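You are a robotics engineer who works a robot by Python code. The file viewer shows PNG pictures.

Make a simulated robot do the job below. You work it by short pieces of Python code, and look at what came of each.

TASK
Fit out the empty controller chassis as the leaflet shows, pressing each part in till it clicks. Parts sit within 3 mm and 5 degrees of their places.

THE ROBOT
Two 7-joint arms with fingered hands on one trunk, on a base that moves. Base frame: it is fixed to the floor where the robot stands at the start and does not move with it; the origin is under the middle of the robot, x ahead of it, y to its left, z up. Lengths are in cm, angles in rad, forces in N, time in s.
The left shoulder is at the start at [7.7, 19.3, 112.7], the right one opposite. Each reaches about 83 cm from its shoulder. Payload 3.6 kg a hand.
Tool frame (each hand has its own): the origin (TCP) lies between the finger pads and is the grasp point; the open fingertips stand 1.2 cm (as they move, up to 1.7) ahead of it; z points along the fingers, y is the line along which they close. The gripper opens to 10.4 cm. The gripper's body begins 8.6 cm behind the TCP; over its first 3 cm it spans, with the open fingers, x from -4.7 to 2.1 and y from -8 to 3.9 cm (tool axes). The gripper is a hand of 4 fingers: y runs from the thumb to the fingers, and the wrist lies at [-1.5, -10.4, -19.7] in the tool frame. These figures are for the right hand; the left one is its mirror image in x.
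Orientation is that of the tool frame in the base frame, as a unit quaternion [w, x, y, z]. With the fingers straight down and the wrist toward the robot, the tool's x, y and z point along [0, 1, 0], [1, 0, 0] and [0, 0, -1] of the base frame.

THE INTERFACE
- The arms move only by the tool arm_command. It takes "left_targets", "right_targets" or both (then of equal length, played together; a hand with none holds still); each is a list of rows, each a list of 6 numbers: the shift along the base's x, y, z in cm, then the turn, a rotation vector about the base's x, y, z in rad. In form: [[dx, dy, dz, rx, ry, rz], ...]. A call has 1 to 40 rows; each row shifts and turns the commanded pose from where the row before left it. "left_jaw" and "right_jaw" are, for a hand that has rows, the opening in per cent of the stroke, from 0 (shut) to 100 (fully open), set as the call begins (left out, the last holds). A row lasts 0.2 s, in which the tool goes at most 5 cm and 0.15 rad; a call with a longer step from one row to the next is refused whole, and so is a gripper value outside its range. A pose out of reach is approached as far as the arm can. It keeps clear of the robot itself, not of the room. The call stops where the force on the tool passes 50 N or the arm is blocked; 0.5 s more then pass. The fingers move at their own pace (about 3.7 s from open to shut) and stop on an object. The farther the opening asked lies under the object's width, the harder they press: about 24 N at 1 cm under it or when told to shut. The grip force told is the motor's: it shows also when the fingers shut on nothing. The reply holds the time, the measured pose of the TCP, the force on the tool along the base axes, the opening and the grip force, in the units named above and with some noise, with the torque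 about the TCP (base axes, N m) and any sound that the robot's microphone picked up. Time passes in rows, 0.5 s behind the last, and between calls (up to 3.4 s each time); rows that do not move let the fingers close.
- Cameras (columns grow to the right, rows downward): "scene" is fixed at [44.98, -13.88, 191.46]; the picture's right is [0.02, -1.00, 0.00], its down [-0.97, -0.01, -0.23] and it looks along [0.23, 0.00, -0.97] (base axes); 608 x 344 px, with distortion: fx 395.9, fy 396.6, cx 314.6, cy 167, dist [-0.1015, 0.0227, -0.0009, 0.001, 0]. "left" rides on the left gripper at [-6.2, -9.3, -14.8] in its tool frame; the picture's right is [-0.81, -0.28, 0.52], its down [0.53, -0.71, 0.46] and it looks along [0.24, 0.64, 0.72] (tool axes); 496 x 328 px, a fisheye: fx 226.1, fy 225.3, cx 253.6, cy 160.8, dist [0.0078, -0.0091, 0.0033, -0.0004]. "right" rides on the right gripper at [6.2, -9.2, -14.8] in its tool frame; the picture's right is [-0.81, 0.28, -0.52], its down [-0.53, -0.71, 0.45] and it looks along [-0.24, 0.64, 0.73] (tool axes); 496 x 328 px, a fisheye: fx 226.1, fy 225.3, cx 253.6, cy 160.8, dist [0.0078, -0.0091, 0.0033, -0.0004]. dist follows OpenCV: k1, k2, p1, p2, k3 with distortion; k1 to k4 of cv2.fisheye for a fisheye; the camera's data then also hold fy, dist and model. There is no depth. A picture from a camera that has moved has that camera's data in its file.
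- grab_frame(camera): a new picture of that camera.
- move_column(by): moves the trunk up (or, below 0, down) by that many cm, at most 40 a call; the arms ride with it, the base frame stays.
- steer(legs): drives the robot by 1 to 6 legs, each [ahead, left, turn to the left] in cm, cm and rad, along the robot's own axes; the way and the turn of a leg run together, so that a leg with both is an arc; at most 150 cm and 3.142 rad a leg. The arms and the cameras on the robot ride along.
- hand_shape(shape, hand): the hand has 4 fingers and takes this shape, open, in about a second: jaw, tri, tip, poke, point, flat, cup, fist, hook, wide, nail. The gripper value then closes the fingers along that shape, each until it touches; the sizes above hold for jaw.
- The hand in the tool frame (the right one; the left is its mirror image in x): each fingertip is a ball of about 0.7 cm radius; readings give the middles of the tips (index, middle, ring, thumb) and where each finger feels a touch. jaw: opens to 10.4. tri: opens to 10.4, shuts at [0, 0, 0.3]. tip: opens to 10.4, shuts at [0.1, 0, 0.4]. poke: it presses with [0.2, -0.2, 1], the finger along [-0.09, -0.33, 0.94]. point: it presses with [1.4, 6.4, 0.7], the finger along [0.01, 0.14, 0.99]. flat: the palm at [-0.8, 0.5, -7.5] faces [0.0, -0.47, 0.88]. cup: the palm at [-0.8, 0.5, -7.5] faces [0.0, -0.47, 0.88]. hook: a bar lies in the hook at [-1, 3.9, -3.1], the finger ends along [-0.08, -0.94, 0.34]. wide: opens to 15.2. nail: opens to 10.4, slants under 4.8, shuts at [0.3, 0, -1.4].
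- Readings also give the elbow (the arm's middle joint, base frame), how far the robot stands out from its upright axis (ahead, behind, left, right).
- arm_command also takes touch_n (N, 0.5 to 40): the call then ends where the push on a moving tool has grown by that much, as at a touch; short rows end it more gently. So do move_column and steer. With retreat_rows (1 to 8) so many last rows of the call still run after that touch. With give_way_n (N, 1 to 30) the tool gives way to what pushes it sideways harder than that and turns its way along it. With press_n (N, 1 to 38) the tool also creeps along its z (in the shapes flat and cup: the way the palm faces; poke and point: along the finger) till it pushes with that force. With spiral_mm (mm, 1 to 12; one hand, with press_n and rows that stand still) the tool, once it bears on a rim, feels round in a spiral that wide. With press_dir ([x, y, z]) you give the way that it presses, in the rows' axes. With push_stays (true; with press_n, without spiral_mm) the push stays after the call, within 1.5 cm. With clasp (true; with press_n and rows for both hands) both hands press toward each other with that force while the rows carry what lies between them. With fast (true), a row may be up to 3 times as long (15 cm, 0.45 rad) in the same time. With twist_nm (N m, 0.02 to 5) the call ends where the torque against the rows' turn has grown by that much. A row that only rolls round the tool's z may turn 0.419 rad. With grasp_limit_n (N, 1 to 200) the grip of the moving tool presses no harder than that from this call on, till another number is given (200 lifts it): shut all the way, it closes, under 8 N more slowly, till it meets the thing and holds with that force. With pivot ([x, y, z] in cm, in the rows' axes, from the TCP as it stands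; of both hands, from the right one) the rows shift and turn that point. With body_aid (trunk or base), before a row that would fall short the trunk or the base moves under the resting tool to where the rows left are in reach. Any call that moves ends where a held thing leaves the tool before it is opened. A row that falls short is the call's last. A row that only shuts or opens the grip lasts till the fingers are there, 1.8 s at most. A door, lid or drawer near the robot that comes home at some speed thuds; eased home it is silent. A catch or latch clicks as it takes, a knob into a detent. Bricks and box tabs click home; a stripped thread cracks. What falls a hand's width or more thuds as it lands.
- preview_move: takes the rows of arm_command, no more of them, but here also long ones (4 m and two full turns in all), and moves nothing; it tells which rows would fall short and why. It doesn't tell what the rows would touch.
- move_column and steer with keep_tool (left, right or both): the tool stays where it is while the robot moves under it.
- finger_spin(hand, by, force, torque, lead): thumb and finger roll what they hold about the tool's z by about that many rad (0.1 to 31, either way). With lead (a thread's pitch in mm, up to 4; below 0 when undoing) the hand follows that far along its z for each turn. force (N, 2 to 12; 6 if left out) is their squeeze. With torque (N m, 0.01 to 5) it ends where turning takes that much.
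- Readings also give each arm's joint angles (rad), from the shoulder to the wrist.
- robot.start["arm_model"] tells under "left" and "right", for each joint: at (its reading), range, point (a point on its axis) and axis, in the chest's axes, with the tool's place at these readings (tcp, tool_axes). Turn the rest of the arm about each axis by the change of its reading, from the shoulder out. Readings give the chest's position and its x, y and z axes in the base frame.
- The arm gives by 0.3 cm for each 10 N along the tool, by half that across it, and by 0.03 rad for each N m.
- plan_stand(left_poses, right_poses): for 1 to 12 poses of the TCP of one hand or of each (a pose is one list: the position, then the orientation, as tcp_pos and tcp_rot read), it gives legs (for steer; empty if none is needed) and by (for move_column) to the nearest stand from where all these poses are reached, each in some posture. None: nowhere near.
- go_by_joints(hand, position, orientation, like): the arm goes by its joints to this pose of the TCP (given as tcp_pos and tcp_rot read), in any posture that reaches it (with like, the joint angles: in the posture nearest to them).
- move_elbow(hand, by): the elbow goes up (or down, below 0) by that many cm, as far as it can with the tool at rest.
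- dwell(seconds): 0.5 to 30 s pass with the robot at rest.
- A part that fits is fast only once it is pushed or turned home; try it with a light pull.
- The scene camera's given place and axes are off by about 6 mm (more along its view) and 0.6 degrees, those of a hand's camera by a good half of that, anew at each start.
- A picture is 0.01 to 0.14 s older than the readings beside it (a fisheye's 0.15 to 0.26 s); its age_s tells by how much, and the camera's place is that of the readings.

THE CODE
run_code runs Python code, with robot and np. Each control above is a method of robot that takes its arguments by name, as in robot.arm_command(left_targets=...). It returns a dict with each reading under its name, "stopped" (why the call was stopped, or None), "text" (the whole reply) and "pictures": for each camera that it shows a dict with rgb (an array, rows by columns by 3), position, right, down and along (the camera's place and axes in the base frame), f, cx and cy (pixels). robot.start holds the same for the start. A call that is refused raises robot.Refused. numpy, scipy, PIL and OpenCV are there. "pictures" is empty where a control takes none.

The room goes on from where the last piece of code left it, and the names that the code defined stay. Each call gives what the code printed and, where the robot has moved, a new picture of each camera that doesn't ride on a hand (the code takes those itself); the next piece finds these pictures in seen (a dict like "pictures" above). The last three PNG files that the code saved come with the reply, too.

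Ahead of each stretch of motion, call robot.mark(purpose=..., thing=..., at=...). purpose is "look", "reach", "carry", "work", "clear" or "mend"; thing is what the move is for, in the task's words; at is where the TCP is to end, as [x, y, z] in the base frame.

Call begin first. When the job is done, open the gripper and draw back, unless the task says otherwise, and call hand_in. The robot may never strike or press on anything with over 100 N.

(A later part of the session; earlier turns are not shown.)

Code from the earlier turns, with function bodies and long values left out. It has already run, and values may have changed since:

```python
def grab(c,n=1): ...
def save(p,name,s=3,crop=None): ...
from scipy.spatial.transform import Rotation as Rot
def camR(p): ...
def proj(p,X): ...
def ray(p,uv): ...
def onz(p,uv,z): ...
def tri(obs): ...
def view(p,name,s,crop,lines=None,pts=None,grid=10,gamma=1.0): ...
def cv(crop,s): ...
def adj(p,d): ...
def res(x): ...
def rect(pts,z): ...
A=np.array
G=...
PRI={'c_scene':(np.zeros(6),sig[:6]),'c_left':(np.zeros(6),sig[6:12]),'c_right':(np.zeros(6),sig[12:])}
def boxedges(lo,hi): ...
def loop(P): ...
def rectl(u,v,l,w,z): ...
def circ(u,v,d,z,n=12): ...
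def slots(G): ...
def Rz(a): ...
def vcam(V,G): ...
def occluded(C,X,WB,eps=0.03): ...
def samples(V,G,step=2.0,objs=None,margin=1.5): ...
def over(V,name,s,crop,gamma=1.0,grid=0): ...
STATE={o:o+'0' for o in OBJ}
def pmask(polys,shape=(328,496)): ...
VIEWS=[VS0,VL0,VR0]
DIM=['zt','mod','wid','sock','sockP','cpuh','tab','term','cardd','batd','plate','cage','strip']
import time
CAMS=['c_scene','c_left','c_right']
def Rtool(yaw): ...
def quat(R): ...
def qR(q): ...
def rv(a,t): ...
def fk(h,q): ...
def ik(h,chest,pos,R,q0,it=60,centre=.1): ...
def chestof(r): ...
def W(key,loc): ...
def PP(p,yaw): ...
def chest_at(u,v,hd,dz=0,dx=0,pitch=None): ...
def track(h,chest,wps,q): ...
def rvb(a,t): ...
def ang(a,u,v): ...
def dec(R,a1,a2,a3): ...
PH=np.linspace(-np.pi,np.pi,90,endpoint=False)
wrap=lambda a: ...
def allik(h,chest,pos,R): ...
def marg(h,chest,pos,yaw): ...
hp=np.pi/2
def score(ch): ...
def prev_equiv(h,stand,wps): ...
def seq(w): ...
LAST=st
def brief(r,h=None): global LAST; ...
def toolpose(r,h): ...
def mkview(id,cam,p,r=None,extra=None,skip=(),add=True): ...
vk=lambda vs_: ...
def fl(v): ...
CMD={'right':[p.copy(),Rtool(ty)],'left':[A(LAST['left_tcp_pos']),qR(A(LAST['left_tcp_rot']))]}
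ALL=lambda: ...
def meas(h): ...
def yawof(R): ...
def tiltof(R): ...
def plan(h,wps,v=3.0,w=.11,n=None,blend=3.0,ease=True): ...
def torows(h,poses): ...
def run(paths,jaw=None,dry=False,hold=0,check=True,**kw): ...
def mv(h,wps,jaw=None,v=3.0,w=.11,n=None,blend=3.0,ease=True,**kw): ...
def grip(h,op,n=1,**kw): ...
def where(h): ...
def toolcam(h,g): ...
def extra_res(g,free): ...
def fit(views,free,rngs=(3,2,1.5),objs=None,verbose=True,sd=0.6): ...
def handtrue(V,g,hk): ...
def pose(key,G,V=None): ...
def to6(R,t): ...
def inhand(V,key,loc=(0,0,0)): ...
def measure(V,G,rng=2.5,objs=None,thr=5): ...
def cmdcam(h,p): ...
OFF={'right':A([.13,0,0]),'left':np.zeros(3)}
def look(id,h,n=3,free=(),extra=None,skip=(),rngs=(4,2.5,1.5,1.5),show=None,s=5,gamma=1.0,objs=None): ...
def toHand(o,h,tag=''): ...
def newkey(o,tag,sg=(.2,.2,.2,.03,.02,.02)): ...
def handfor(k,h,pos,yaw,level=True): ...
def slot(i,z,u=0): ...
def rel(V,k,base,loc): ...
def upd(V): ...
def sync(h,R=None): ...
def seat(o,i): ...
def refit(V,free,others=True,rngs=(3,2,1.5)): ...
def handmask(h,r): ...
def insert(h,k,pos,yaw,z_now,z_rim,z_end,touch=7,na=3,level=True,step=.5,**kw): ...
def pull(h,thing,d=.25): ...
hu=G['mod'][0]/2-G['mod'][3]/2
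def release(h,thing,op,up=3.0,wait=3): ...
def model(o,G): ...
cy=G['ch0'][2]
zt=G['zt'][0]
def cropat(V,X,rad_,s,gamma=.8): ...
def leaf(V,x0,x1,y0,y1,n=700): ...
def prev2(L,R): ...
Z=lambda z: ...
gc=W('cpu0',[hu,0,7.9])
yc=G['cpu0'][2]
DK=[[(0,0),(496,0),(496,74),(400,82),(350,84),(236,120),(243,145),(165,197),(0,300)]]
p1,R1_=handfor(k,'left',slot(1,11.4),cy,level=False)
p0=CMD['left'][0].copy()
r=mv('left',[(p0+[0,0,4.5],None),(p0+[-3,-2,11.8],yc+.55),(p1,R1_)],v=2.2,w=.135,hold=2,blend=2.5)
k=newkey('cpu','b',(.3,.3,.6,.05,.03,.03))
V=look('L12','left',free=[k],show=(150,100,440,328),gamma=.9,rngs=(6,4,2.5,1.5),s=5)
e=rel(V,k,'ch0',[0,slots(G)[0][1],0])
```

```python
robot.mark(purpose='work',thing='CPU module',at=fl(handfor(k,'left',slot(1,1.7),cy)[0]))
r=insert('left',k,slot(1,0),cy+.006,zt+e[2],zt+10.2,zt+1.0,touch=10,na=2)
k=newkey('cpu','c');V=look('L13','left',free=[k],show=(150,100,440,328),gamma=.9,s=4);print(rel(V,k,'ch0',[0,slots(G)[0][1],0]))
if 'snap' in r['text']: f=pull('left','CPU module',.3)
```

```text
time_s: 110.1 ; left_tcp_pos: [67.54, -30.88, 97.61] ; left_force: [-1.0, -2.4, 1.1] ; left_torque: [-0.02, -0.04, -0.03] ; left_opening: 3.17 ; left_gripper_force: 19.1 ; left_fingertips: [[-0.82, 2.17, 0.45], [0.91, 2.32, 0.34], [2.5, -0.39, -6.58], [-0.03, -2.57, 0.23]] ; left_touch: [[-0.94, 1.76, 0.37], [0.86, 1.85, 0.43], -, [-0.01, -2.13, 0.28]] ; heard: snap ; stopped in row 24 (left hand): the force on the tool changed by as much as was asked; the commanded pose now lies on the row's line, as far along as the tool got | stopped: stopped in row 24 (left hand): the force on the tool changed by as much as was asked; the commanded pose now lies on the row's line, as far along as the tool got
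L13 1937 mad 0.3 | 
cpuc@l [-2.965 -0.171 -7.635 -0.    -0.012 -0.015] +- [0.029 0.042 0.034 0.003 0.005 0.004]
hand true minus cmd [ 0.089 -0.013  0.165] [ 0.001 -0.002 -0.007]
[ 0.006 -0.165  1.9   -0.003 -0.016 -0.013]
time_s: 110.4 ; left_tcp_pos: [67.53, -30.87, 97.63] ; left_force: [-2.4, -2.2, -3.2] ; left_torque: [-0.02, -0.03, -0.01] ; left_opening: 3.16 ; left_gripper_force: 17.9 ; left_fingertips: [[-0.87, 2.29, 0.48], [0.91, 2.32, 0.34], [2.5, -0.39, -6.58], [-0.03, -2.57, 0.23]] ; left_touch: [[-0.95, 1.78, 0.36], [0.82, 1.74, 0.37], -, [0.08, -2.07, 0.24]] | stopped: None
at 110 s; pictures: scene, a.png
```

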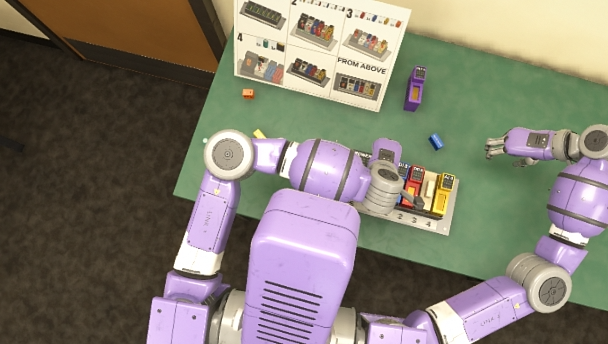

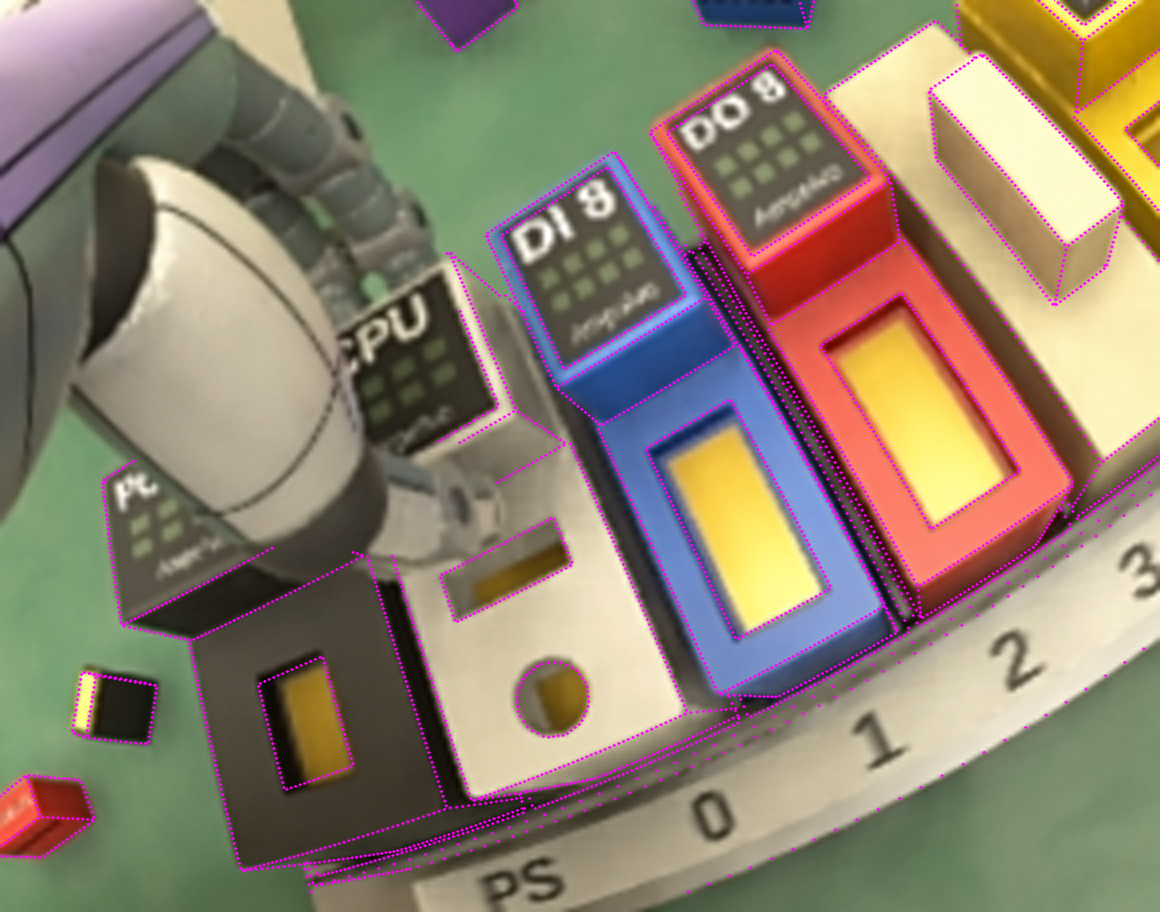

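```python
seat('cpu',1);G['cpuS'][2]+=.1;V['state']['cpu']='cpuS'
VIEWS[:]=[v for v in VIEWS if v['id'] not in('R0','R2','R4')]
for kk in('pwS','cpuS','bluS','redS','blkS','yelS'): PRI[kk]=(PRI[kk][0],A([.15,.15,.3,.01,.005,.005]))
print([v['id'] for v in VIEWS]);t0=time.time()
fit(VIEWS,ALL(),rngs=(2,1.5),verbose=DIM+['ch0','tor0','tye0','tre0','tbl0','card0','bat0']+CAMS);print(time.time()-t0)
SL={'pw':0,'cpu':1,'blu':2,'red':3,'blk':4,'yel':5}
for o,i in SL.items(): print(o,rel(V,o+'S','ch0',[0,slots(G)[0][i],0]))
for v in VIEWS:
    if v['cam']!='scene' and 'hand' in v: Rh,th=handtrue(v,G,v['cam'][0]);print(v['id'],th,th-v['hand'][v['cam'][0]][1],Rot.from_matrix(Rh@v['hand'][v['cam'][0]][0].T).as_rotvec())
```

```text
['S0', 'L0', 'R1', 'R3', 'L2', 'R5', 'R7', 'R10', 'R12', 'R14', 'R16', 'L3', 'L5', 'L7', 'S7', 'L9', 'L10', 'L12', 'L13']
S0 762 mad 0.12 | L0 655 mad 0.19 | R1 769 mad 0.09 | R3 883 mad 0.15 | L2 771 mad 0.15 | R5 923 mad 0.09 | R7 1318 mad 0.11 | R10 816 mad 0.23 | R12 827 mad 0.16 | R14 389 mad 0.11 | R16 974 mad 0.16 | L3 764 mad 0.19 | L5 1112 mad 0.14 | L7 697 mad 0.17 | S7 578 mad 0.11 | L9 1386 mad 0.15 | L10 502 mad 0.12 | L12 1264 mad 0.14 | L13 1936 mad 0.18 | 
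zt [88.176] +- [0.067]
mod [9.502 6.459 8.736 3.821] +- [0.011 0.012 0.014 0.007]
wid [5.391 4.421 3.199] +- [0.01  0.007 0.005]
sock [-1.972  4.026  1.852] +- [0.006 0.01  0.005]
sockP [-2.144  2.432  1.867] +- [0.012 0.019 0.013]
cpuh [-3.454  1.504 -0.755  1.032  2.648] +- [0.011 0.015 0.008 0.013 0.021]
tab [3.866 1.328 8.7   6.365] +- [0.014 0.008 0.018 0.016]
term [3.908 1.761 2.635 2.761] +- [0.012 0.007 0.011 0.034]
cardd [2.265 0.859 2.884] +- [0.032 0.017 0.019]
batd [1.322 2.35 ] +- [0.031 0.062]
plate [-8.454  6.943 16.938  0.449] +- [0.011 0.011 0.018 0.017]
cage [5.353 5.101 0.211 0.192 0.407] +- [0.008 0.023 0.005 0.006 0.007]
strip [1.753 4.532 0.841 1.509] +- [0.012 0.022 0.007 0.02 ]
lab [0.286 0.263 0.124] +- [0.004 0.004 0.003]
bat0 [75.693 15.244 -0.001] +- [0.06  0.063 0.5  ]
card0 [ 71.936 -13.119  -0.72 ] +- [0.039 0.036 0.014]
ch0 [ 63.463 -34.521  -0.26 ] +- [0.035 0.034 0.001]
tbl0 [ 75.91  -46.72    0.518] +- [0.044 0.043 0.007]
tor0 [89.467  4.429  1.505] +- [0.054 0.05  0.018]
tre0 [70.478 -6.593  1.572] +- [0.039 0.037 0.005]
tye0 [76.844  0.453  0.71 ] +- [0.044 0.041 0.005]
c_scene [ 0.324 -0.152  0.413 -0.002  0.003  0.01 ] +- [0.151 0.16  0.109 0.002 0.001 0.001]
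c_left [ 0.083  0.476  0.196  0.001  0.002 -0.002] +- [0.049 0.045 0.062 0.001 0.001 0.001]
c_right [-0.055 -0.251 -0.508 -0.005  0.005 -0.002] +- [0.041 0.043 0.063 0.001 0.001 0.001]
44.31971859931946
pw [-0.025 -0.049  1.649  0.001 -0.    -0.005]
cpu [-0.043 -0.038  1.704 -0.002 -0.002 -0.004]
blu [-0.047  0.039  1.595 -0.008  0.002  0.001]
red [-0.05  -0.026  1.641 -0.01  -0.002 -0.001]
blk [ 0.017  0.012  1.67   0.002  0.004 -0.002]
yel [ 0.025  0.003  1.716 -0.003 -0.001 -0.014]
R1 [ 59.09  -40.334 122.727] [-0.231 -0.079  0.19 ] [-0.001  0.    -0.001]
R3 [ 79.859 -40.805  96.397] [0.142 0.072 0.137] [-0.002  0.    -0.   ]
L2 [ 80.659   0.169 113.002] [-0.021 -0.004 -0.025] [-0.  0.  0.]
R5 [ 63.286 -46.327 101.788] [ 0.056 -0.057 -0.023] [0.001 0.006 0.002]
R7 [ 63.301 -46.073  98.051] [ 0.142 -0.073 -0.039] [-0.002 -0.004 -0.003]
R10 [ 79.287 -28.947  95.796] [-0.172  0.013 -0.125] [0.001 0.005 0.003]
R12 [ 61.688 -41.192 102.335] [ 0.002  0.013 -0.082] [ 0.005  0.    -0.001]
R14 [61.767 -0.26  96.296] [-0.001  0.114  0.385] [ 0.002 -0.001 -0.002]
R16 [ 68.813 -25.434 102.195] [ 0.089  0.047 -0.027] [-0.001 -0.003  0.002]
L3 [69.107  5.512 96.106] [-0.038 -0.077 -0.005] [-0.003  0.    -0.003]
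L5 [ 65.418 -38.341 102.752] [-0.04   0.085  0.004] [-0.003  0.001  0.001]
L7 [82.757  7.271 95.883] [-0.017 -0.01  -0.078] [ 0.003  0.    -0.005]
L9 [ 66.66  -35.112 102.358] [ 0.178 -0.109 -0.122] [-0.003  0.001 -0.002]
L10 [ 79.212 -12.537  96.388] [-0.087 -0.037  0.327] [-0.003  0.004 -0.006]
L12 [ 67.527 -30.973 107.363] [ 0.109 -0.118 -0.078] [-0.002 -0.003 -0.005]
L13 [ 67.495 -30.886  97.666] [ 0.054 -0.078  0.141] [ 0.003 -0.003 -0.006]
at 110 s; pictures: none, as the robot has not moved
```

```python
cy=G['ch0'][2];zt=G['zt'][0]
release('left','CPU module',5.0,wait=2)
OFF['left']=A([0,0,-.08]);OFF['right']=A([0,0,0.])
GZ=2.3
go=W('tor0',[0,0,GZ+.1]);yo=G['tor0'][2]-hp;gt=W('tbl0',[0,0,GZ]);yt=G['tbl0'][2]+hp
pl=plan('left',[(CMD['left'][0]+[2,3,1.3],None),(go+[-3,-5,8],yo),(go+Z(4),yo),(go,yo)],v=3.3);pr=plan('right',[(gt+Z(5),yt),(gt,yt)],n=len(pl))
robot.mark(purpose='reach',thing='blue plug',at=fl(gt))
r=run({'left':pl,'right':pr},{'left':3.2,'right':3.2},hold=1);print(r['left_elbow'],r['right_elbow'])
VL=look('L14','left');over(VL,'b.png',3,(100,0,496,328));print(inhand(VL,'tor0',[0,0,GZ]))
V=look('R19','right',show=(0,0,496,328),s=3);print(inhand(V,'tbl0',[0,0,GZ]))
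```

```text
time_s: 112.7 ; left_tcp_pos: [67.26, -30.86, 100.93] ; left_force: [1.0, -0.8, -0.3] ; left_torque: [-0.01, 0.0, 0.02] ; left_opening: 5.0 ; left_gripper_force: 0.0 ; left_fingertips: [[-0.87, 3.25, 0.41], [0.9, 3.13, 0.43], [2.54, -0.72, -5.55], [-0.03, -3.27, 0.29]] | stopped: None
time_s: 116.5 ; left_tcp_pos: [89.53, 4.27, 90.6] ; left_force: [0.5, 0.3, -0.6] ; left_torque: [0.0, -0.03, 0.03] ; left_opening: 3.08 ; left_gripper_force: 0.0 ; left_fingertips: [[-0.94, 2.36, 0.43], [0.9, 2.33, 0.42], [2.54, -0.72, -5.55], [-0.04, -2.43, 0.32]] ; right_tcp_pos: [75.95, -46.64, 90.53] ; right_force: [0.1, 0.0, 0.7] ; right_torque: [-0.01, 0.01, 0.02] ; right_opening: 3.24 ; right_gripper_force: 0.0 ; right_fingertips: [[0.95, 2.3, 0.49], [-0.89, 2.36, 0.41], [-2.5, -0.78, -5.64], [0.0, -2.32, 0.25]] | stopped: None
[60.12, 28.42, 112.58] [55.08, -45.07, 111.56]
L14 121 mad 0.1 | 
hand true minus cmd [-0.002 -0.062  0.421] [ 0.002 -0.003 -0.001]
[-0.004  0.06  -0.521  1.572  0.003  0.002]
R19 860 mad 0.28 | 
hand true minus cmd [0.034 0.217 0.019] [-0.002 -0.001 -0.007]
[-0.173  0.135 -0.019 -1.564  0.002 -0.   ]
at 117 s; pictures: scene, b.png, a.png
```

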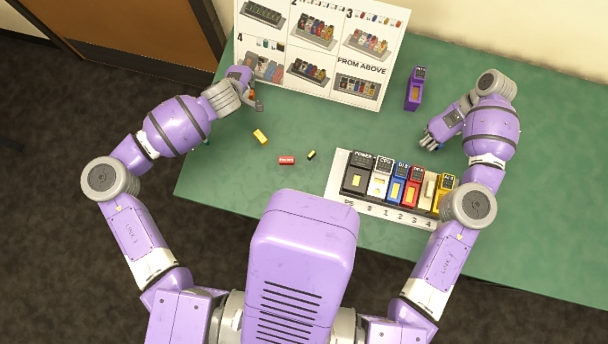

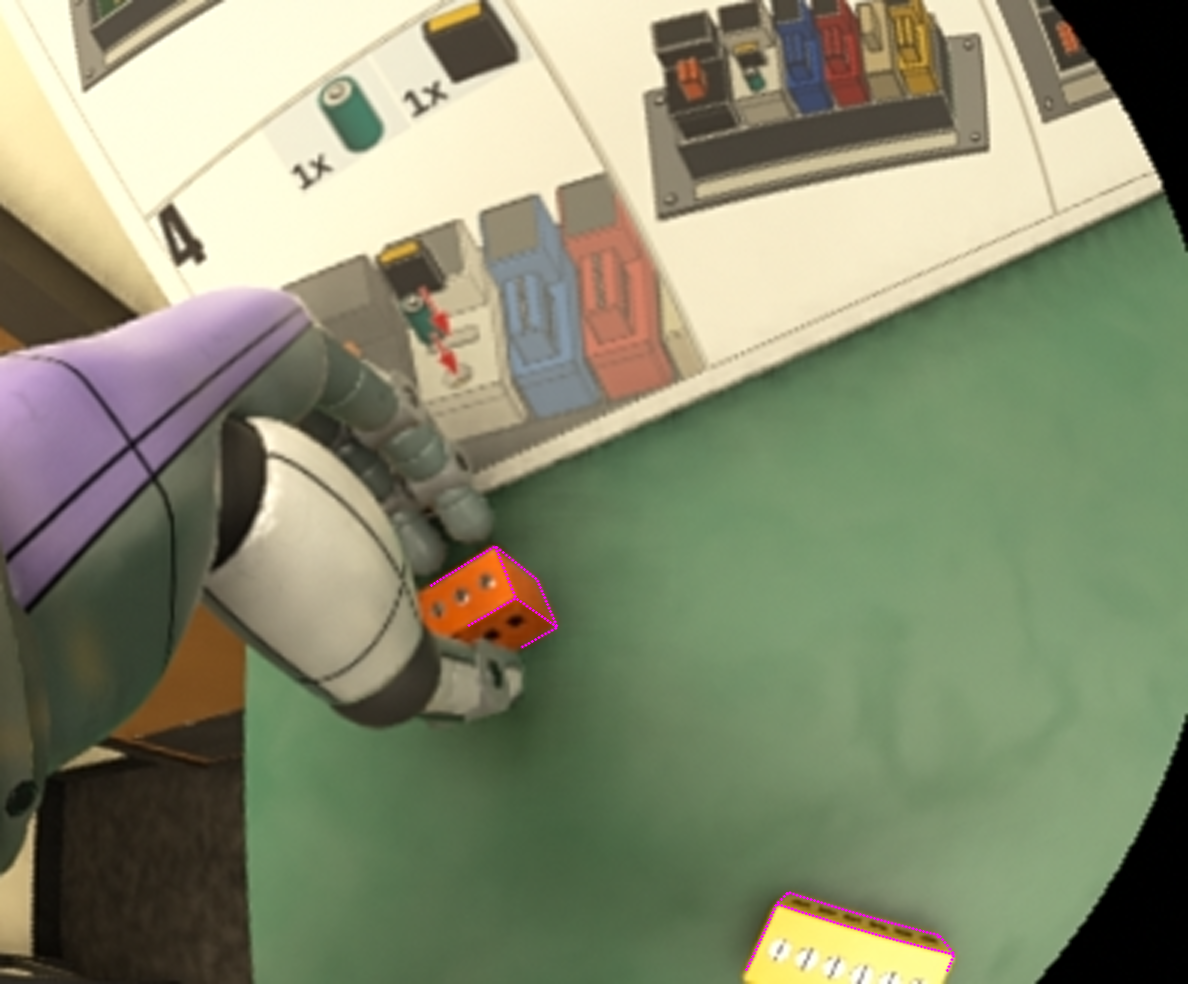

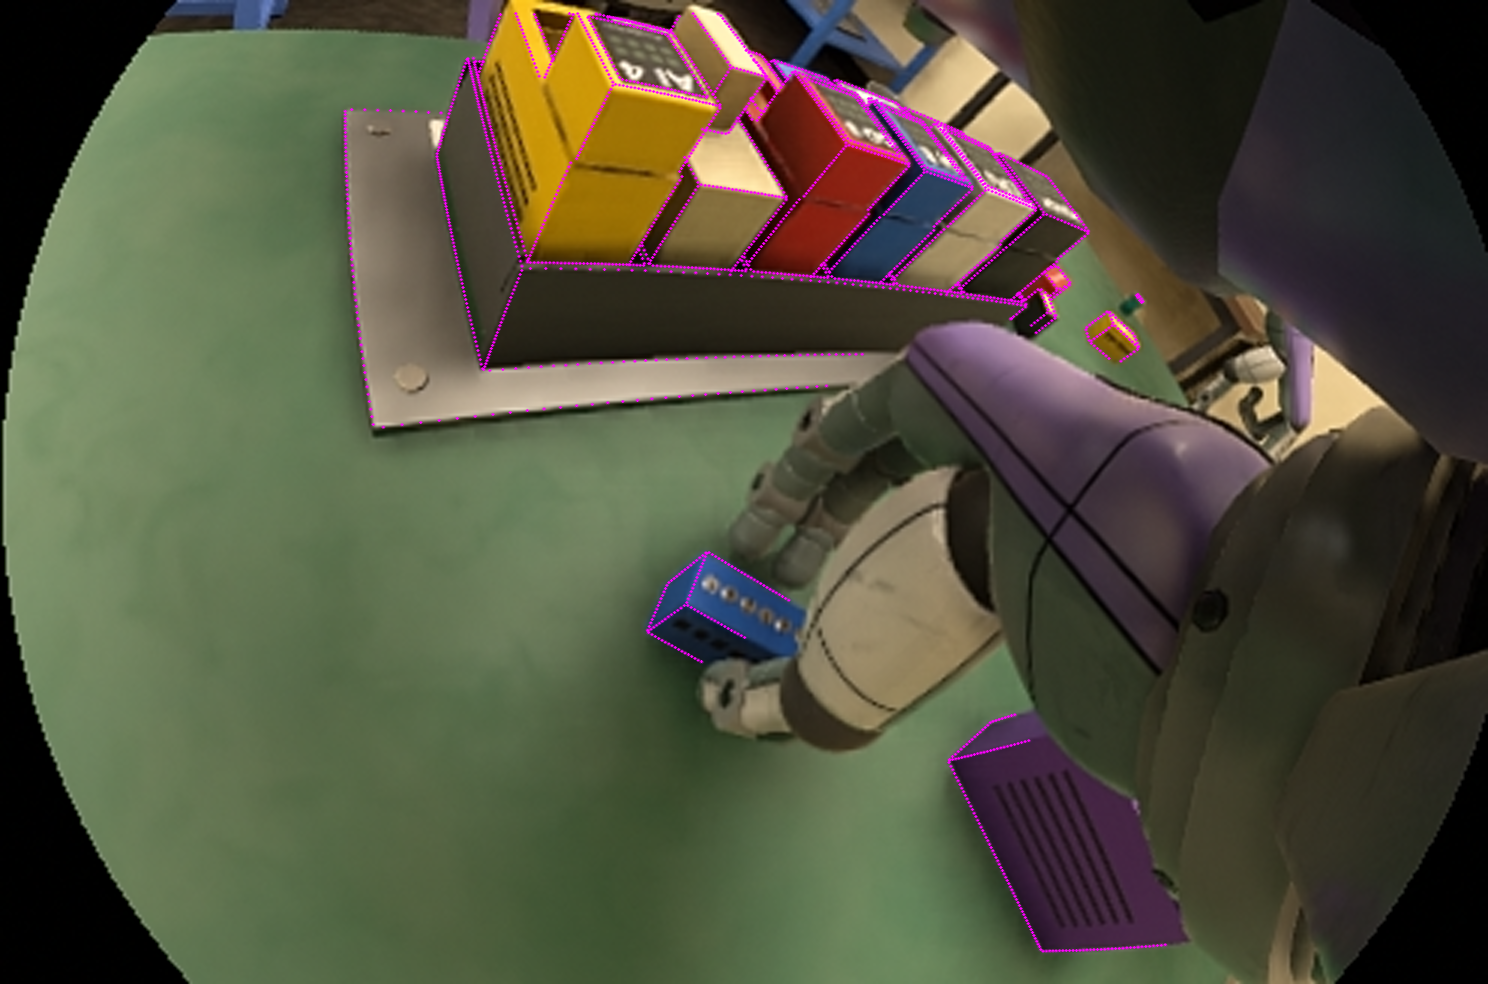

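```python
VIEWS[:]=[v for v in VIEWS if v['id']!='L14']
def touchmid(h):
    T=LAST[h+'_touch'];f=[t[1] for t in T[:2] if not isinstance(t,str) and t is not None];return (np.mean(f)+T[3][1])/2
r=mv('right',[(CMD['right'][0]+Rz(yt)@[-.08,.13,0],yt+.007)],jaw=.6,n=1,hold=6);print(r['right_touch'])
k=toHand('tbl','right');G[k][0]=touchmid('right');PRI[k]=(G[k].copy(),A([.1,.2,.06,.05,.03,.03]))
V=look('R20','right',free=[k],rngs=(3,2,1.5));over(V,'b.png',9,(200,160,300,250));VIEWS.pop()
assert r['right_gripper_force']>10
def sock(o,z=0):
    u={'pw':G['sockP'][0],'bat':G['cpuh'][0],'card':G['cpuh'][2]}.get(o,G['sock'][0]);m='cpu' if o in('bat','card') else o
    return W(m+'S',[u,0,G['mod'][1]+z]),G[m+'S'][3]
OFF['right']=A([0.02,0.05,-.05])
sp,sy=sock('blu',1.1)
p1,R1_=handfor(k,'right',sp,sy,level=False);p0=CMD['right'][0].copy()
robot.mark(purpose='carry',thing='blue plug',at=fl(p1-[0,0,2]))
r=mv('right',[(p0+[0,0,6],None),(p0+[-3,3,12],yt-.3),(p1+Rz(cy)@[-.3,0,2.9],R1_),(p1,R1_)],v=2.4,hold=2,blend=2.0);print(r['right_elbow'])
k=newkey('tbl','b',(.07,.2,.15,.05,.03,.03));PRI[k][0][0]=touchmid('right')
FA=[[(0,220),(60,252),(120,288),(200,308),(208,280),(312,280),(330,308),(496,308),(496,328),(0,328)]]
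V=look('R21','right',free=[k],extra=FA,show=(0,0,400,328),s=3.5 if 0 else 4);print(rel(V,k,'bluS',[G['sock'][0],0,G['mod'][1]]))
```

```text
time_s: 118.4 ; right_tcp_pos: [75.78, -46.74, 90.29] ; right_force: [-0.6, -0.5, -0.2] ; right_mean force: [-0.16, 0.12, 0.05] ; right_torque: [0.01, -0.03, 0.0] ; right_opening: 1.26 ; right_gripper_force: 17.7 ; right_fingertips: [[0.89, 1.34, 0.4], [-1.02, 1.23, 0.41], [-2.52, -0.54, -6.5], [0.01, -1.47, 0.12]] ; right_touch: [[0.85, 0.88, 0.34], [-0.93, 0.77, 0.4], -, [-0.03, -0.99, 0.26]] | stopped: None
[[0.85, 0.88, 0.34], [-0.93, 0.77, 0.4], None, [-0.03, -0.99, 0.26]]
R20 799 mad 0.28 | 
tbl@r [-0.039 -0.124 -2.305 -1.626 -0.029 -0.005] +- [0.052 0.035 0.057 0.023 0.015 0.02 ]
hand true minus cmd [-0.05   0.157 -0.125] [-0.003 -0.001 -0.005]
time_s: 121.9 ; right_tcp_pos: [61.45, -33.63, 99.77] ; right_force: [-0.5, 0.4, 0.2] ; right_mean force: [-0.42, -0.17, -0.35] ; right_torque: [0.02, 0.01, 0.0] ; right_opening: 1.32 ; right_gripper_force: 17.1 ; right_fingertips: [[0.89, 1.34, 0.4], [-0.82, 1.22, 0.39], [-2.48, -0.42, -6.62], [0.01, -1.47, 0.12]] ; right_touch: [[0.92, 0.82, 0.36], [-0.97, 0.79, 0.49], -, [-0.01, -0.99, 0.31]] | stopped: None
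[36.37, -58.51, 115.3]
R21 832 mad 0.15 | 
tblb@r [-0.091 -0.053 -2.308 -1.612 -0.038  0.007] +- [0.053 0.037 0.108 0.018 0.013 0.015]
hand true minus cmd [0.037 0.176 0.008] [-0.002  0.004 -0.002]
[-0.092  0.063  1.155  0.012 -0.044  0.01 ]
at 122 s; pictures: scene, b.png, a.png
```

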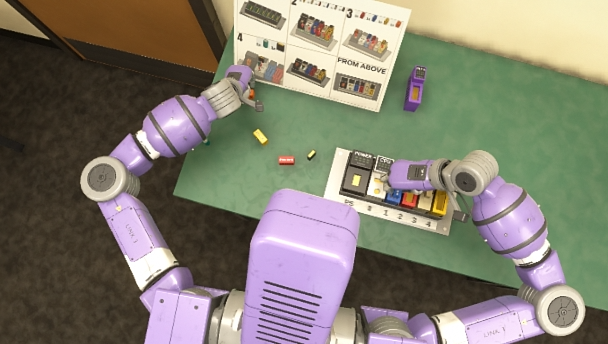

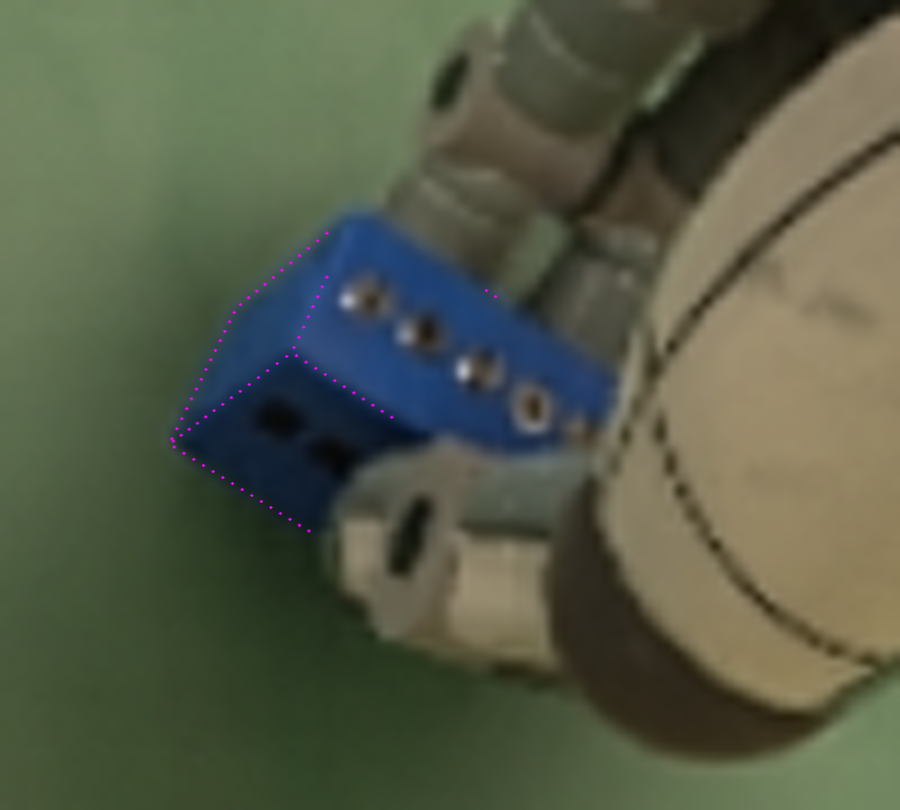

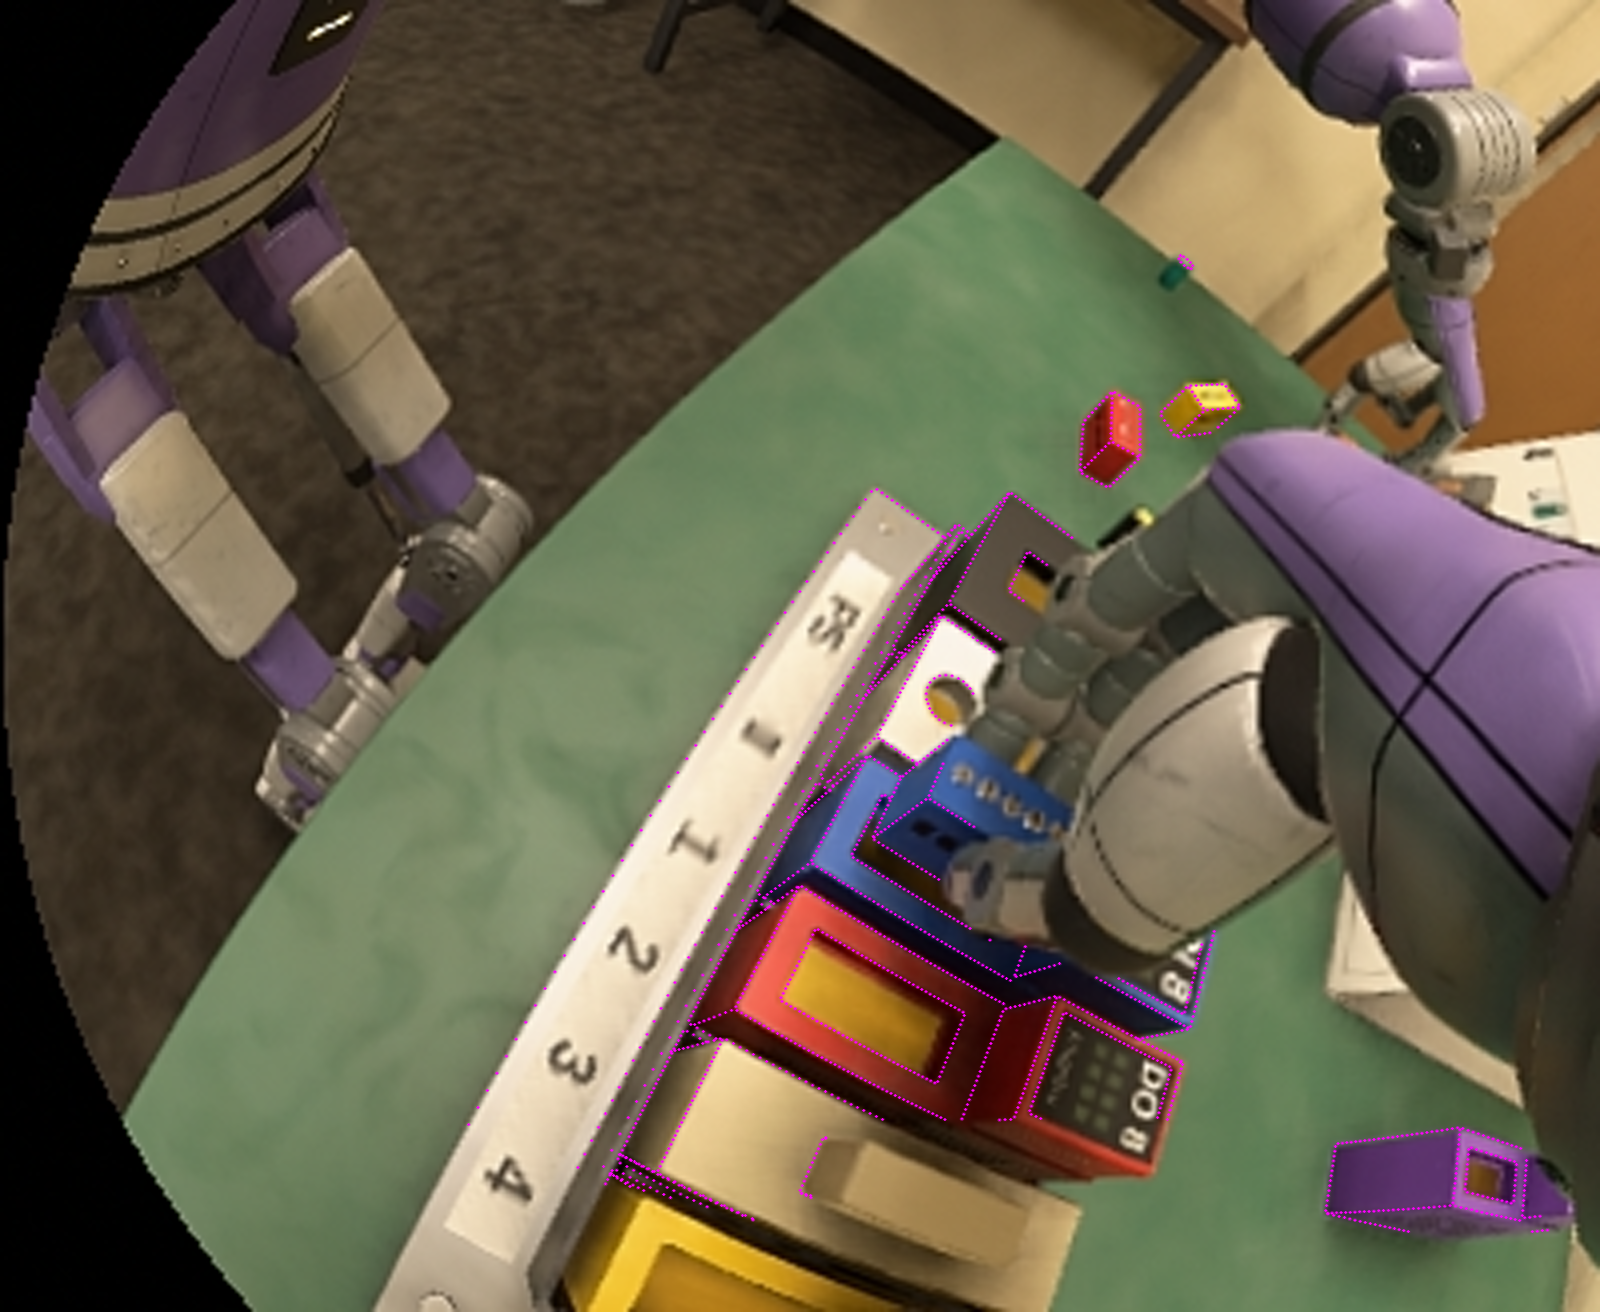

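```python
def thumbmask(h,r):
    r2=dict(r);T=A(r[h+'_fingertips']).copy();T[:3]=A([-3 if h=='right' else 3,0,-7]);r2[h+'_fingertips']=T;return handmask(h,r2)
_samples=samples
def samples(V,G,step=2.0,objs=None,margin=1.5):
    S=_samples(V,G,step,objs,margin)
    held=[o for o,k in V['state'].items() if k.endswith('@'+V['cam'][0])]
    if held and V['cam']!='scene':
        if 'tm' not in V: V['tm']=thumbmask(V['cam'],V['r'])
        S.update(_samples(dict(V,mask=V['tm']),G,min(step,1.2),held,margin))
    return S
V['mask']=handmask('right',V['r'])
refit(V,[k,'bluS','redS'],rngs=(2,1.5,1.5));e=rel(V,k,'bluS',[G['sock'][0],0,G['mod'][1]]);print(e)
over(V,'a.png',12,(185,170,295,265),.65)
```

```text
L7 693 mad 0.17 | S7 582 mad 0.11 | L9 1602 mad 0.15 | L10 502 mad 0.12 | L12 1498 mad 0.14 | L13 1936 mad 0.18 | R19 857 mad 0.28 | R21 1098 mad 0.14 | 
tblb@r [-0.088 -0.059 -2.306 -1.608 -0.04   0.004] +- [0.048 0.03  0.08  0.012 0.01  0.011]
bluS [ 63.471 -34.284  89.786  -0.266   0.002   0.   ] +- [0.019 0.022 0.013 0.002 0.003 0.003]
redS [ 62.509 -38.004  89.831  -0.267   0.     -0.005] +- [0.016 0.017 0.01  0.001 0.002 0.002]
off [0.035 0.178 0.016] [-0.003  0.004 -0.002]
[-0.079  0.072  1.152  0.014 -0.046  0.007]
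at 122 s; pictures: a.png
```

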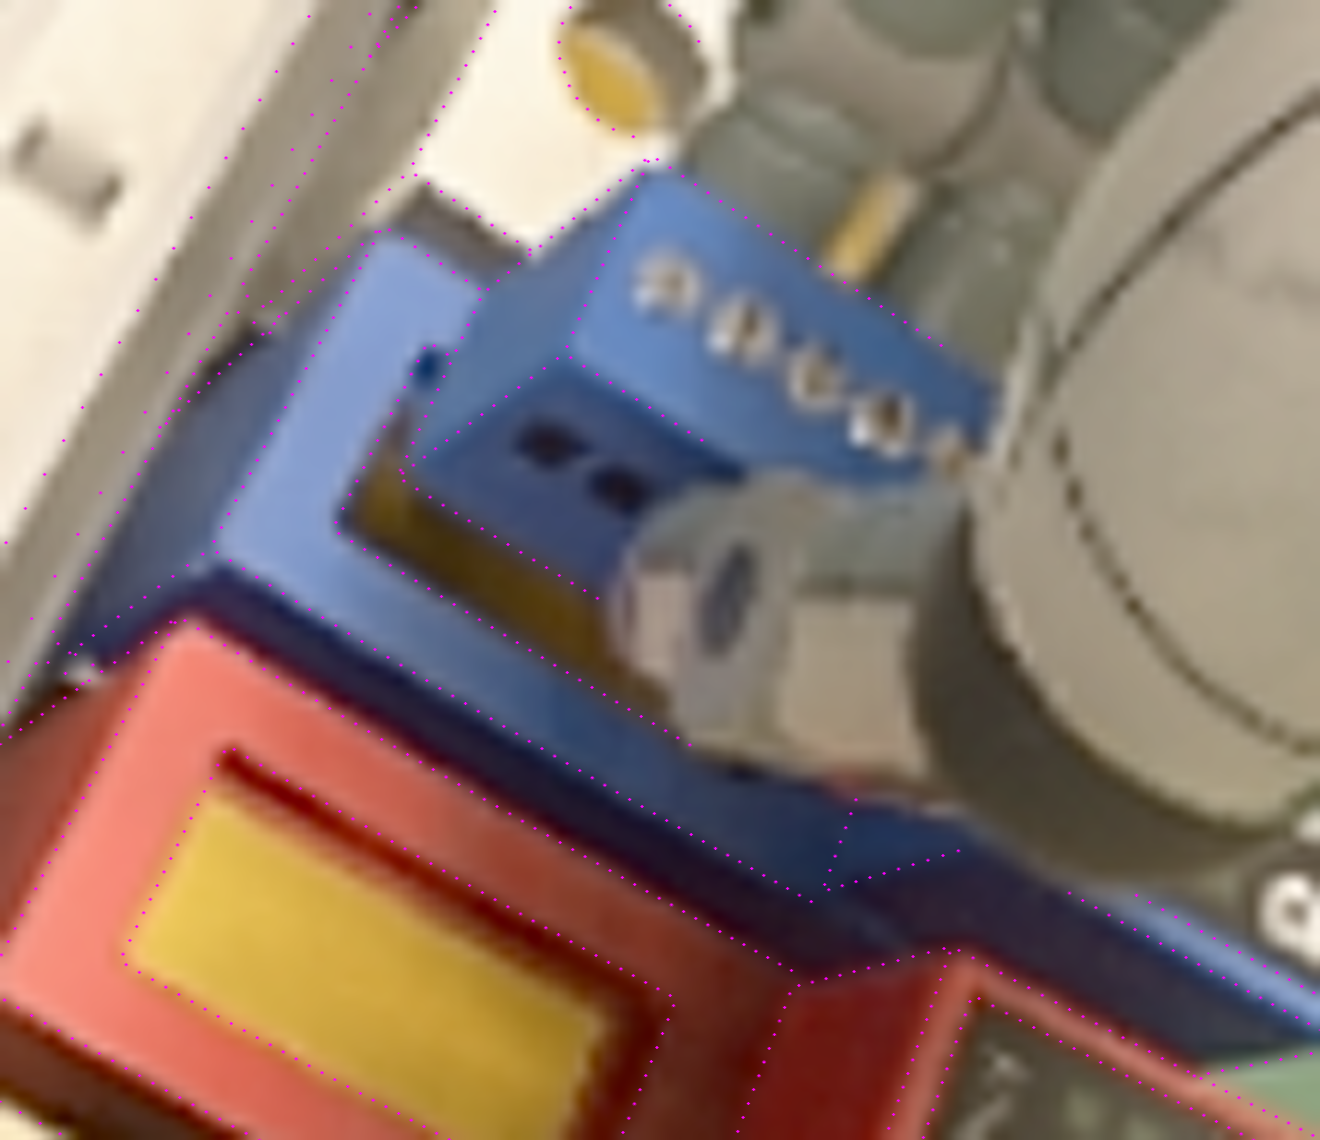

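```python
def plugin(h,k,o,yaw_add,e,depth=1.5,touch=8):
    sp,sy=sock(o,0);p1,R1_=handfor(k,h,sp,sy+yaw_add)
    path=plan(h,[(p1+Z(min(e[2],.6)),R1_)],n=2,ease=False)+[(p1+Z(z),R1_) for z in np.arange(min(e[2],.6)-.2,-depth-.01,-.2)]
    r=run({h:path},touch_n=touch);sync(h,R1_);print('part bottom below rim by',round(p1[2]-CMD[h][0][2],2));return r
robot.mark(purpose='work',thing='blue plug',at=fl(handfor(k,'right',*sock('blu',-.9))[0]))
r=plugin('right',k,'blu',0,e)
k=newkey('tbl','c',(.07,.2,.15,.05,.03,.03));PRI[k][0][0]=touchmid('right')
V=look('R22','right',free=[k]);print(rel(V,k,'bluS',[G['sock'][0],0,G['mod'][1]]));over(V,'a.png',9,(185,170,295,265),.65);VIEWS.pop();
```

```text
time_s: 124.8 ; right_tcp_pos: [61.5, -33.71, 98.01] ; right_force: [0.8, 2.2, 2.1] ; right_torque: [0.0, 0.02, -0.03] ; right_opening: 1.37 ; right_gripper_force: 18.5 ; right_fingertips: [[0.73, 1.36, 0.38], [-0.88, 1.3, 0.46], [-2.48, -0.42, -6.62], [-0.11, -1.33, 0.27]] ; right_touch: [[0.82, 0.93, 0.41], [-0.89, 0.85, 0.44], -, [-0.07, -0.9, 0.19]] ; heard: snap ; stopped in row 12 (right hand): the force on the tool changed by as much as was asked; the commanded pose now lies on the row's line, as far along as the tool got | stopped: stopped in row 12 (right hand): the force on the tool changed by as much as was asked; the commanded pose now lies on the row's line, as far along as the tool got
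part bottom below rim by 0.72
R22 1114 mad 0.18 | 
tblc@r [-0.008 -0.099 -2.327 -1.608 -0.051  0.005] +- [0.06  0.046 0.083 0.018 0.015 0.015]
hand true minus cmd [ 0.044  0.087 -0.024] [-0.     0.006 -0.003]
[ 0.007  0.081 -0.783 -0.002 -0.015  0.007]
at 125 s; pictures: scene, a.png
```

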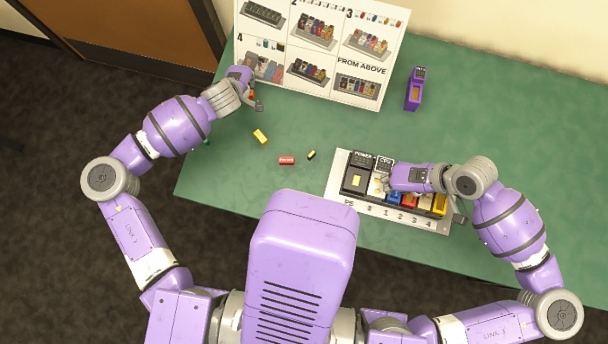

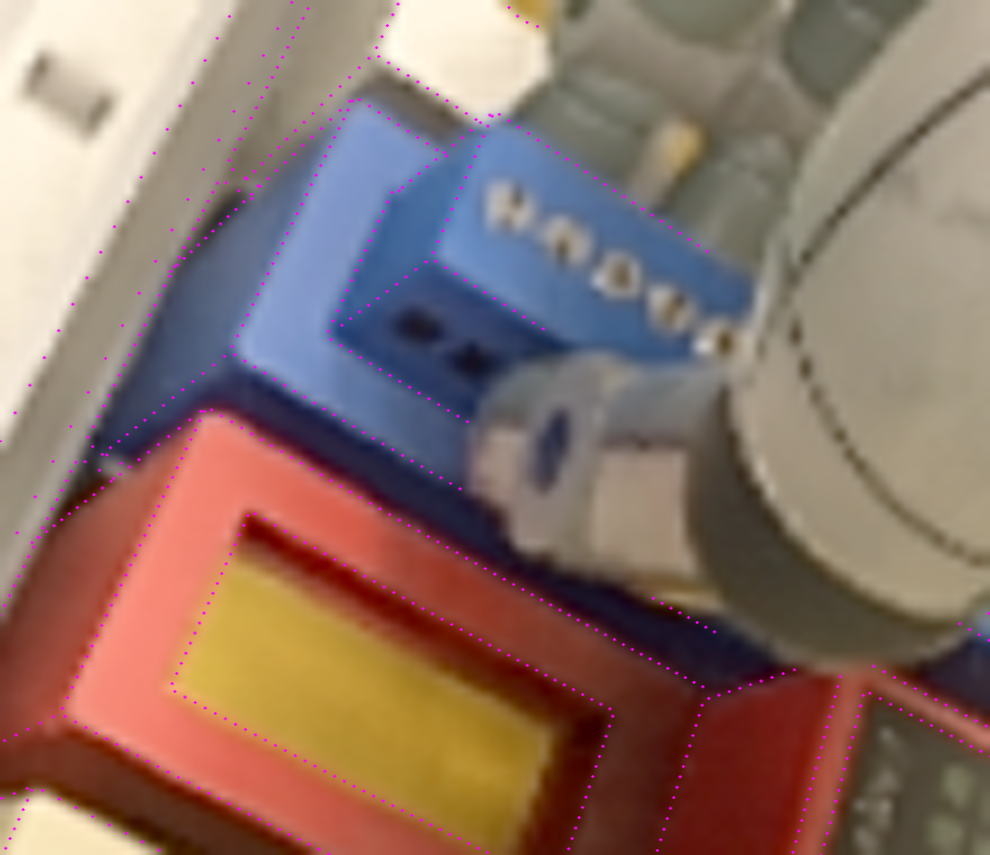

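```python
def pull(h,thing,d=.28):
    robot.mark(purpose='work',thing=thing,at=fl(CMD[h][0]+[0,0,d]))
    r=mv(h,[(CMD[h][0]+[0,0,d],None)],n=1,hold=1,check=False);return r[h+'_force'][2]
f=pull('right','blue plug')
def seatp(o,m,dz=-.78,yaw_add=0):
    sp,sy=sock(m,dz);k=o+'S';G[k]=np.r_[sp,sy+yaw_add,0,0];PRI[k]=(G[k].copy(),A([.1,.1,.3,.02,.02,.02]));STATE[o]=k
gt=W('tre0',[0,0,GZ]);yt=G['tre0'][2]-hp;p0=CMD['right'][0].copy()
prev2(None,[(p0+Z(4),1.33),(gt+Z(11),yt),(gt,yt),(gt+Z(12),yt),(sock('red',6.5)[0],1.33),(sock('red',1.5)[0],1.33)])
Q,M,E=allik('right',chestof(LAST),gt,Rtool(yt));print([(round(PH[i],1),M[0,i].round(2),E[i].round(0)) for i in range(45,85,3)])
```

```text
time_s: 125.3 ; right_tcp_pos: [61.5, -33.72, 98.06] ; right_force: [1.6, 2.0, -3.8] ; right_torque: [-0.02, 0.02, -0.02] ; right_opening: 1.36 ; right_gripper_force: 17.9 ; right_fingertips: [[0.73, 1.36, 0.38], [-0.88, 1.3, 0.46], [-2.48, -0.42, -6.62], [-0.11, -1.33, 0.27]] ; right_touch: [[0.79, 0.92, 0.36], [-0.9, 0.79, 0.43], -, [-0.08, -0.89, 0.13]] | stopped: None
every row is in reach
[(np.float64(0.0), np.float64(0.05), array([ 44., -18.,  88.])), (np.float64(0.2), np.float64(-0.0), array([ 47., -22.,  88.])), (np.float64(0.4), np.float64(-0.02), array([ 50., -26.,  90.])), (np.float64(0.6), np.float64(0.0), array([ 52., -30.,  92.])), (np.float64(0.8), np.float64(0.05), array([ 55., -33.,  96.])), (np.float64(1.0), np.float64(0.14), array([ 56., -35., 100.])), (np.float64(1.3), np.float64(0.24), array([ 58., -36., 104.])), (np.float64(1.5), np.float64(0.36), array([ 59., -37., 109.])), (np.float64(1.7), np.float64(0.5), array([ 59., -37., 114.])), (np.float64(1.9), np.float64(0.51), array([ 59., -36., 119.])), (np.float64(2.1), np.float64(0.49), array([ 58., -34., 123.])), (np.float64(2.3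), np.float64(0.34), array([ 57., -31., 127.])), (np.float64(2.5), np.float64(0.2), array([ 55., -28., 131.])), (np.float64(2.7), np.float64(0.08), array([ 53., -24., 133.]))]
at 125 s; pictures: scene
```

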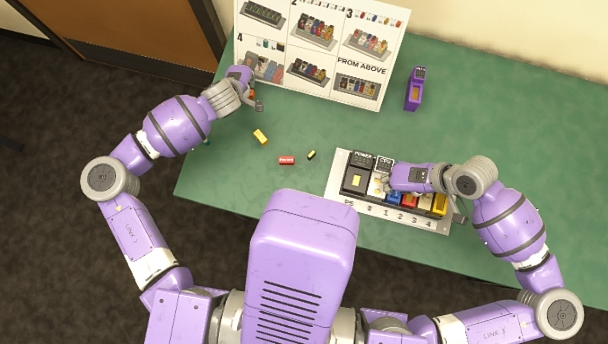

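```python
sw=[]
for v in VIEWS:
    if v['cam']=='right' and 'r' in v:
        R_,t_=toolpose(v['r'],'right');Q,M,E=allik('right',chestof(v['r']),t_,R_);sw.append((v['id'],round(PH[np.linalg.norm(E-v['r']['right_elbow'],axis=1).argmin()],2),v['r']['right_elbow'][2]))
print(sw);assert min(s[1] for s in sw[-4:])>1.35
seatp('tbl','blu')
release('right','blue plug',3.2,wait=2)
p0=CMD['right'][0].copy();OFF['right']=A([0,.1,0.05]);gt=W('tre0',[0.1,0,GZ])-OFF['right']
robot.mark(purpose='reach',thing='red plug',at=fl(gt))
r=mv('right',[(p0+[.5,3,1.2],1.2),(gt+[-2,-7,11],.2),(gt+Z(5),yt),(gt,yt)],v=3,w=.13,hold=2);print(r['right_elbow'])
V=look('R23','right',show=(60,0,400,328),s=3);e=inhand(V,'tre0',[0.1,0,GZ]);print(e)
```

```text
[('R1', np.float64(1.68), 130.69), ('R3', np.float64(1.19), 107.22), ('R5', np.float64(1.4), 112.91), ('R7', np.float64(1.47), 112.76), ('R10', np.float64(1.19), 106.16), ('R12', np.float64(1.12), 108.37), ('R14', np.float64(1.12), 103.68), ('R16', np.float64(1.47), 115.73), ('R19', np.float64(1.54), 111.56), ('R21', np.float64(1.54), 115.3)]
Traceback (most recent call last):
  File "code58", line 5, in <module>
    print(sw);assert min(s[1] for s in sw[-4:])>1.35
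                     ^^^^^^^^^^^^^^^^^^^^^^^^^^^^^^^
AssertionError
at 125 s; pictures: none, as the robot has not moved
```

```python
seatp('tbl','blu')
release('right','blue plug',3.3,wait=2)
p0=CMD['right'][0].copy();OFF['right']=A([0,.1,0.05]);gt=W('tre0',[0.1,0,GZ])-OFF['right']
robot.mark(purpose='reach',thing='red plug',at=fl(gt))
r=mv('right',[(p0+[.5,3,1.2],1.2),(gt+[-2,-7,11],.2),(gt+Z(3),yt)],v=3,w=.13,hold=2);print(r['right_elbow'])
V=look('R23','right',show=(60,0,400,328),s=3,skip=('tor',));e=inhand(V,'tre0',[0.1,0,GZ]);print(e)
```

```text
time_s: 128.0 ; right_tcp_pos: [61.5, -33.88, 101.1] ; right_force: [-0.3, -0.3, -0.1] ; right_torque: [0.03, -0.03, 0.01] ; right_opening: 3.42 ; right_gripper_force: 0.0 ; right_fingertips: [[0.93, 2.28, 0.41], [-0.9, 2.43, 0.41], [-2.5, -0.74, -5.45], [-0.08, -2.55, 0.15]] | stopped: None
time_s: 131.8 ; right_tcp_pos: [70.63, -6.64, 93.47] ; right_force: [0.8, 0.2, -0.9] ; right_mean force: [0.13, -0.06, -0.2] ; right_torque: [0.01, -0.02, 0.01] ; right_opening: 3.42 ; right_gripper_force: 0.1 ; right_fingertips: [[0.93, 2.28, 0.41], [-0.9, 2.43, 0.41], [-2.5, -0.74, -5.45], [-0.08, -2.55, 0.15]] | stopped: None
[58.27, -36.28, 119.46]
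R23 280 mad 0.14 | 
hand true minus cmd [-0.047 -0.101 -0.137] [-0.002  0.005 -0.001]
[ 0.06   0.205 -2.812  1.572 -0.005 -0.002]
at 132 s; pictures: scene, a.png
```

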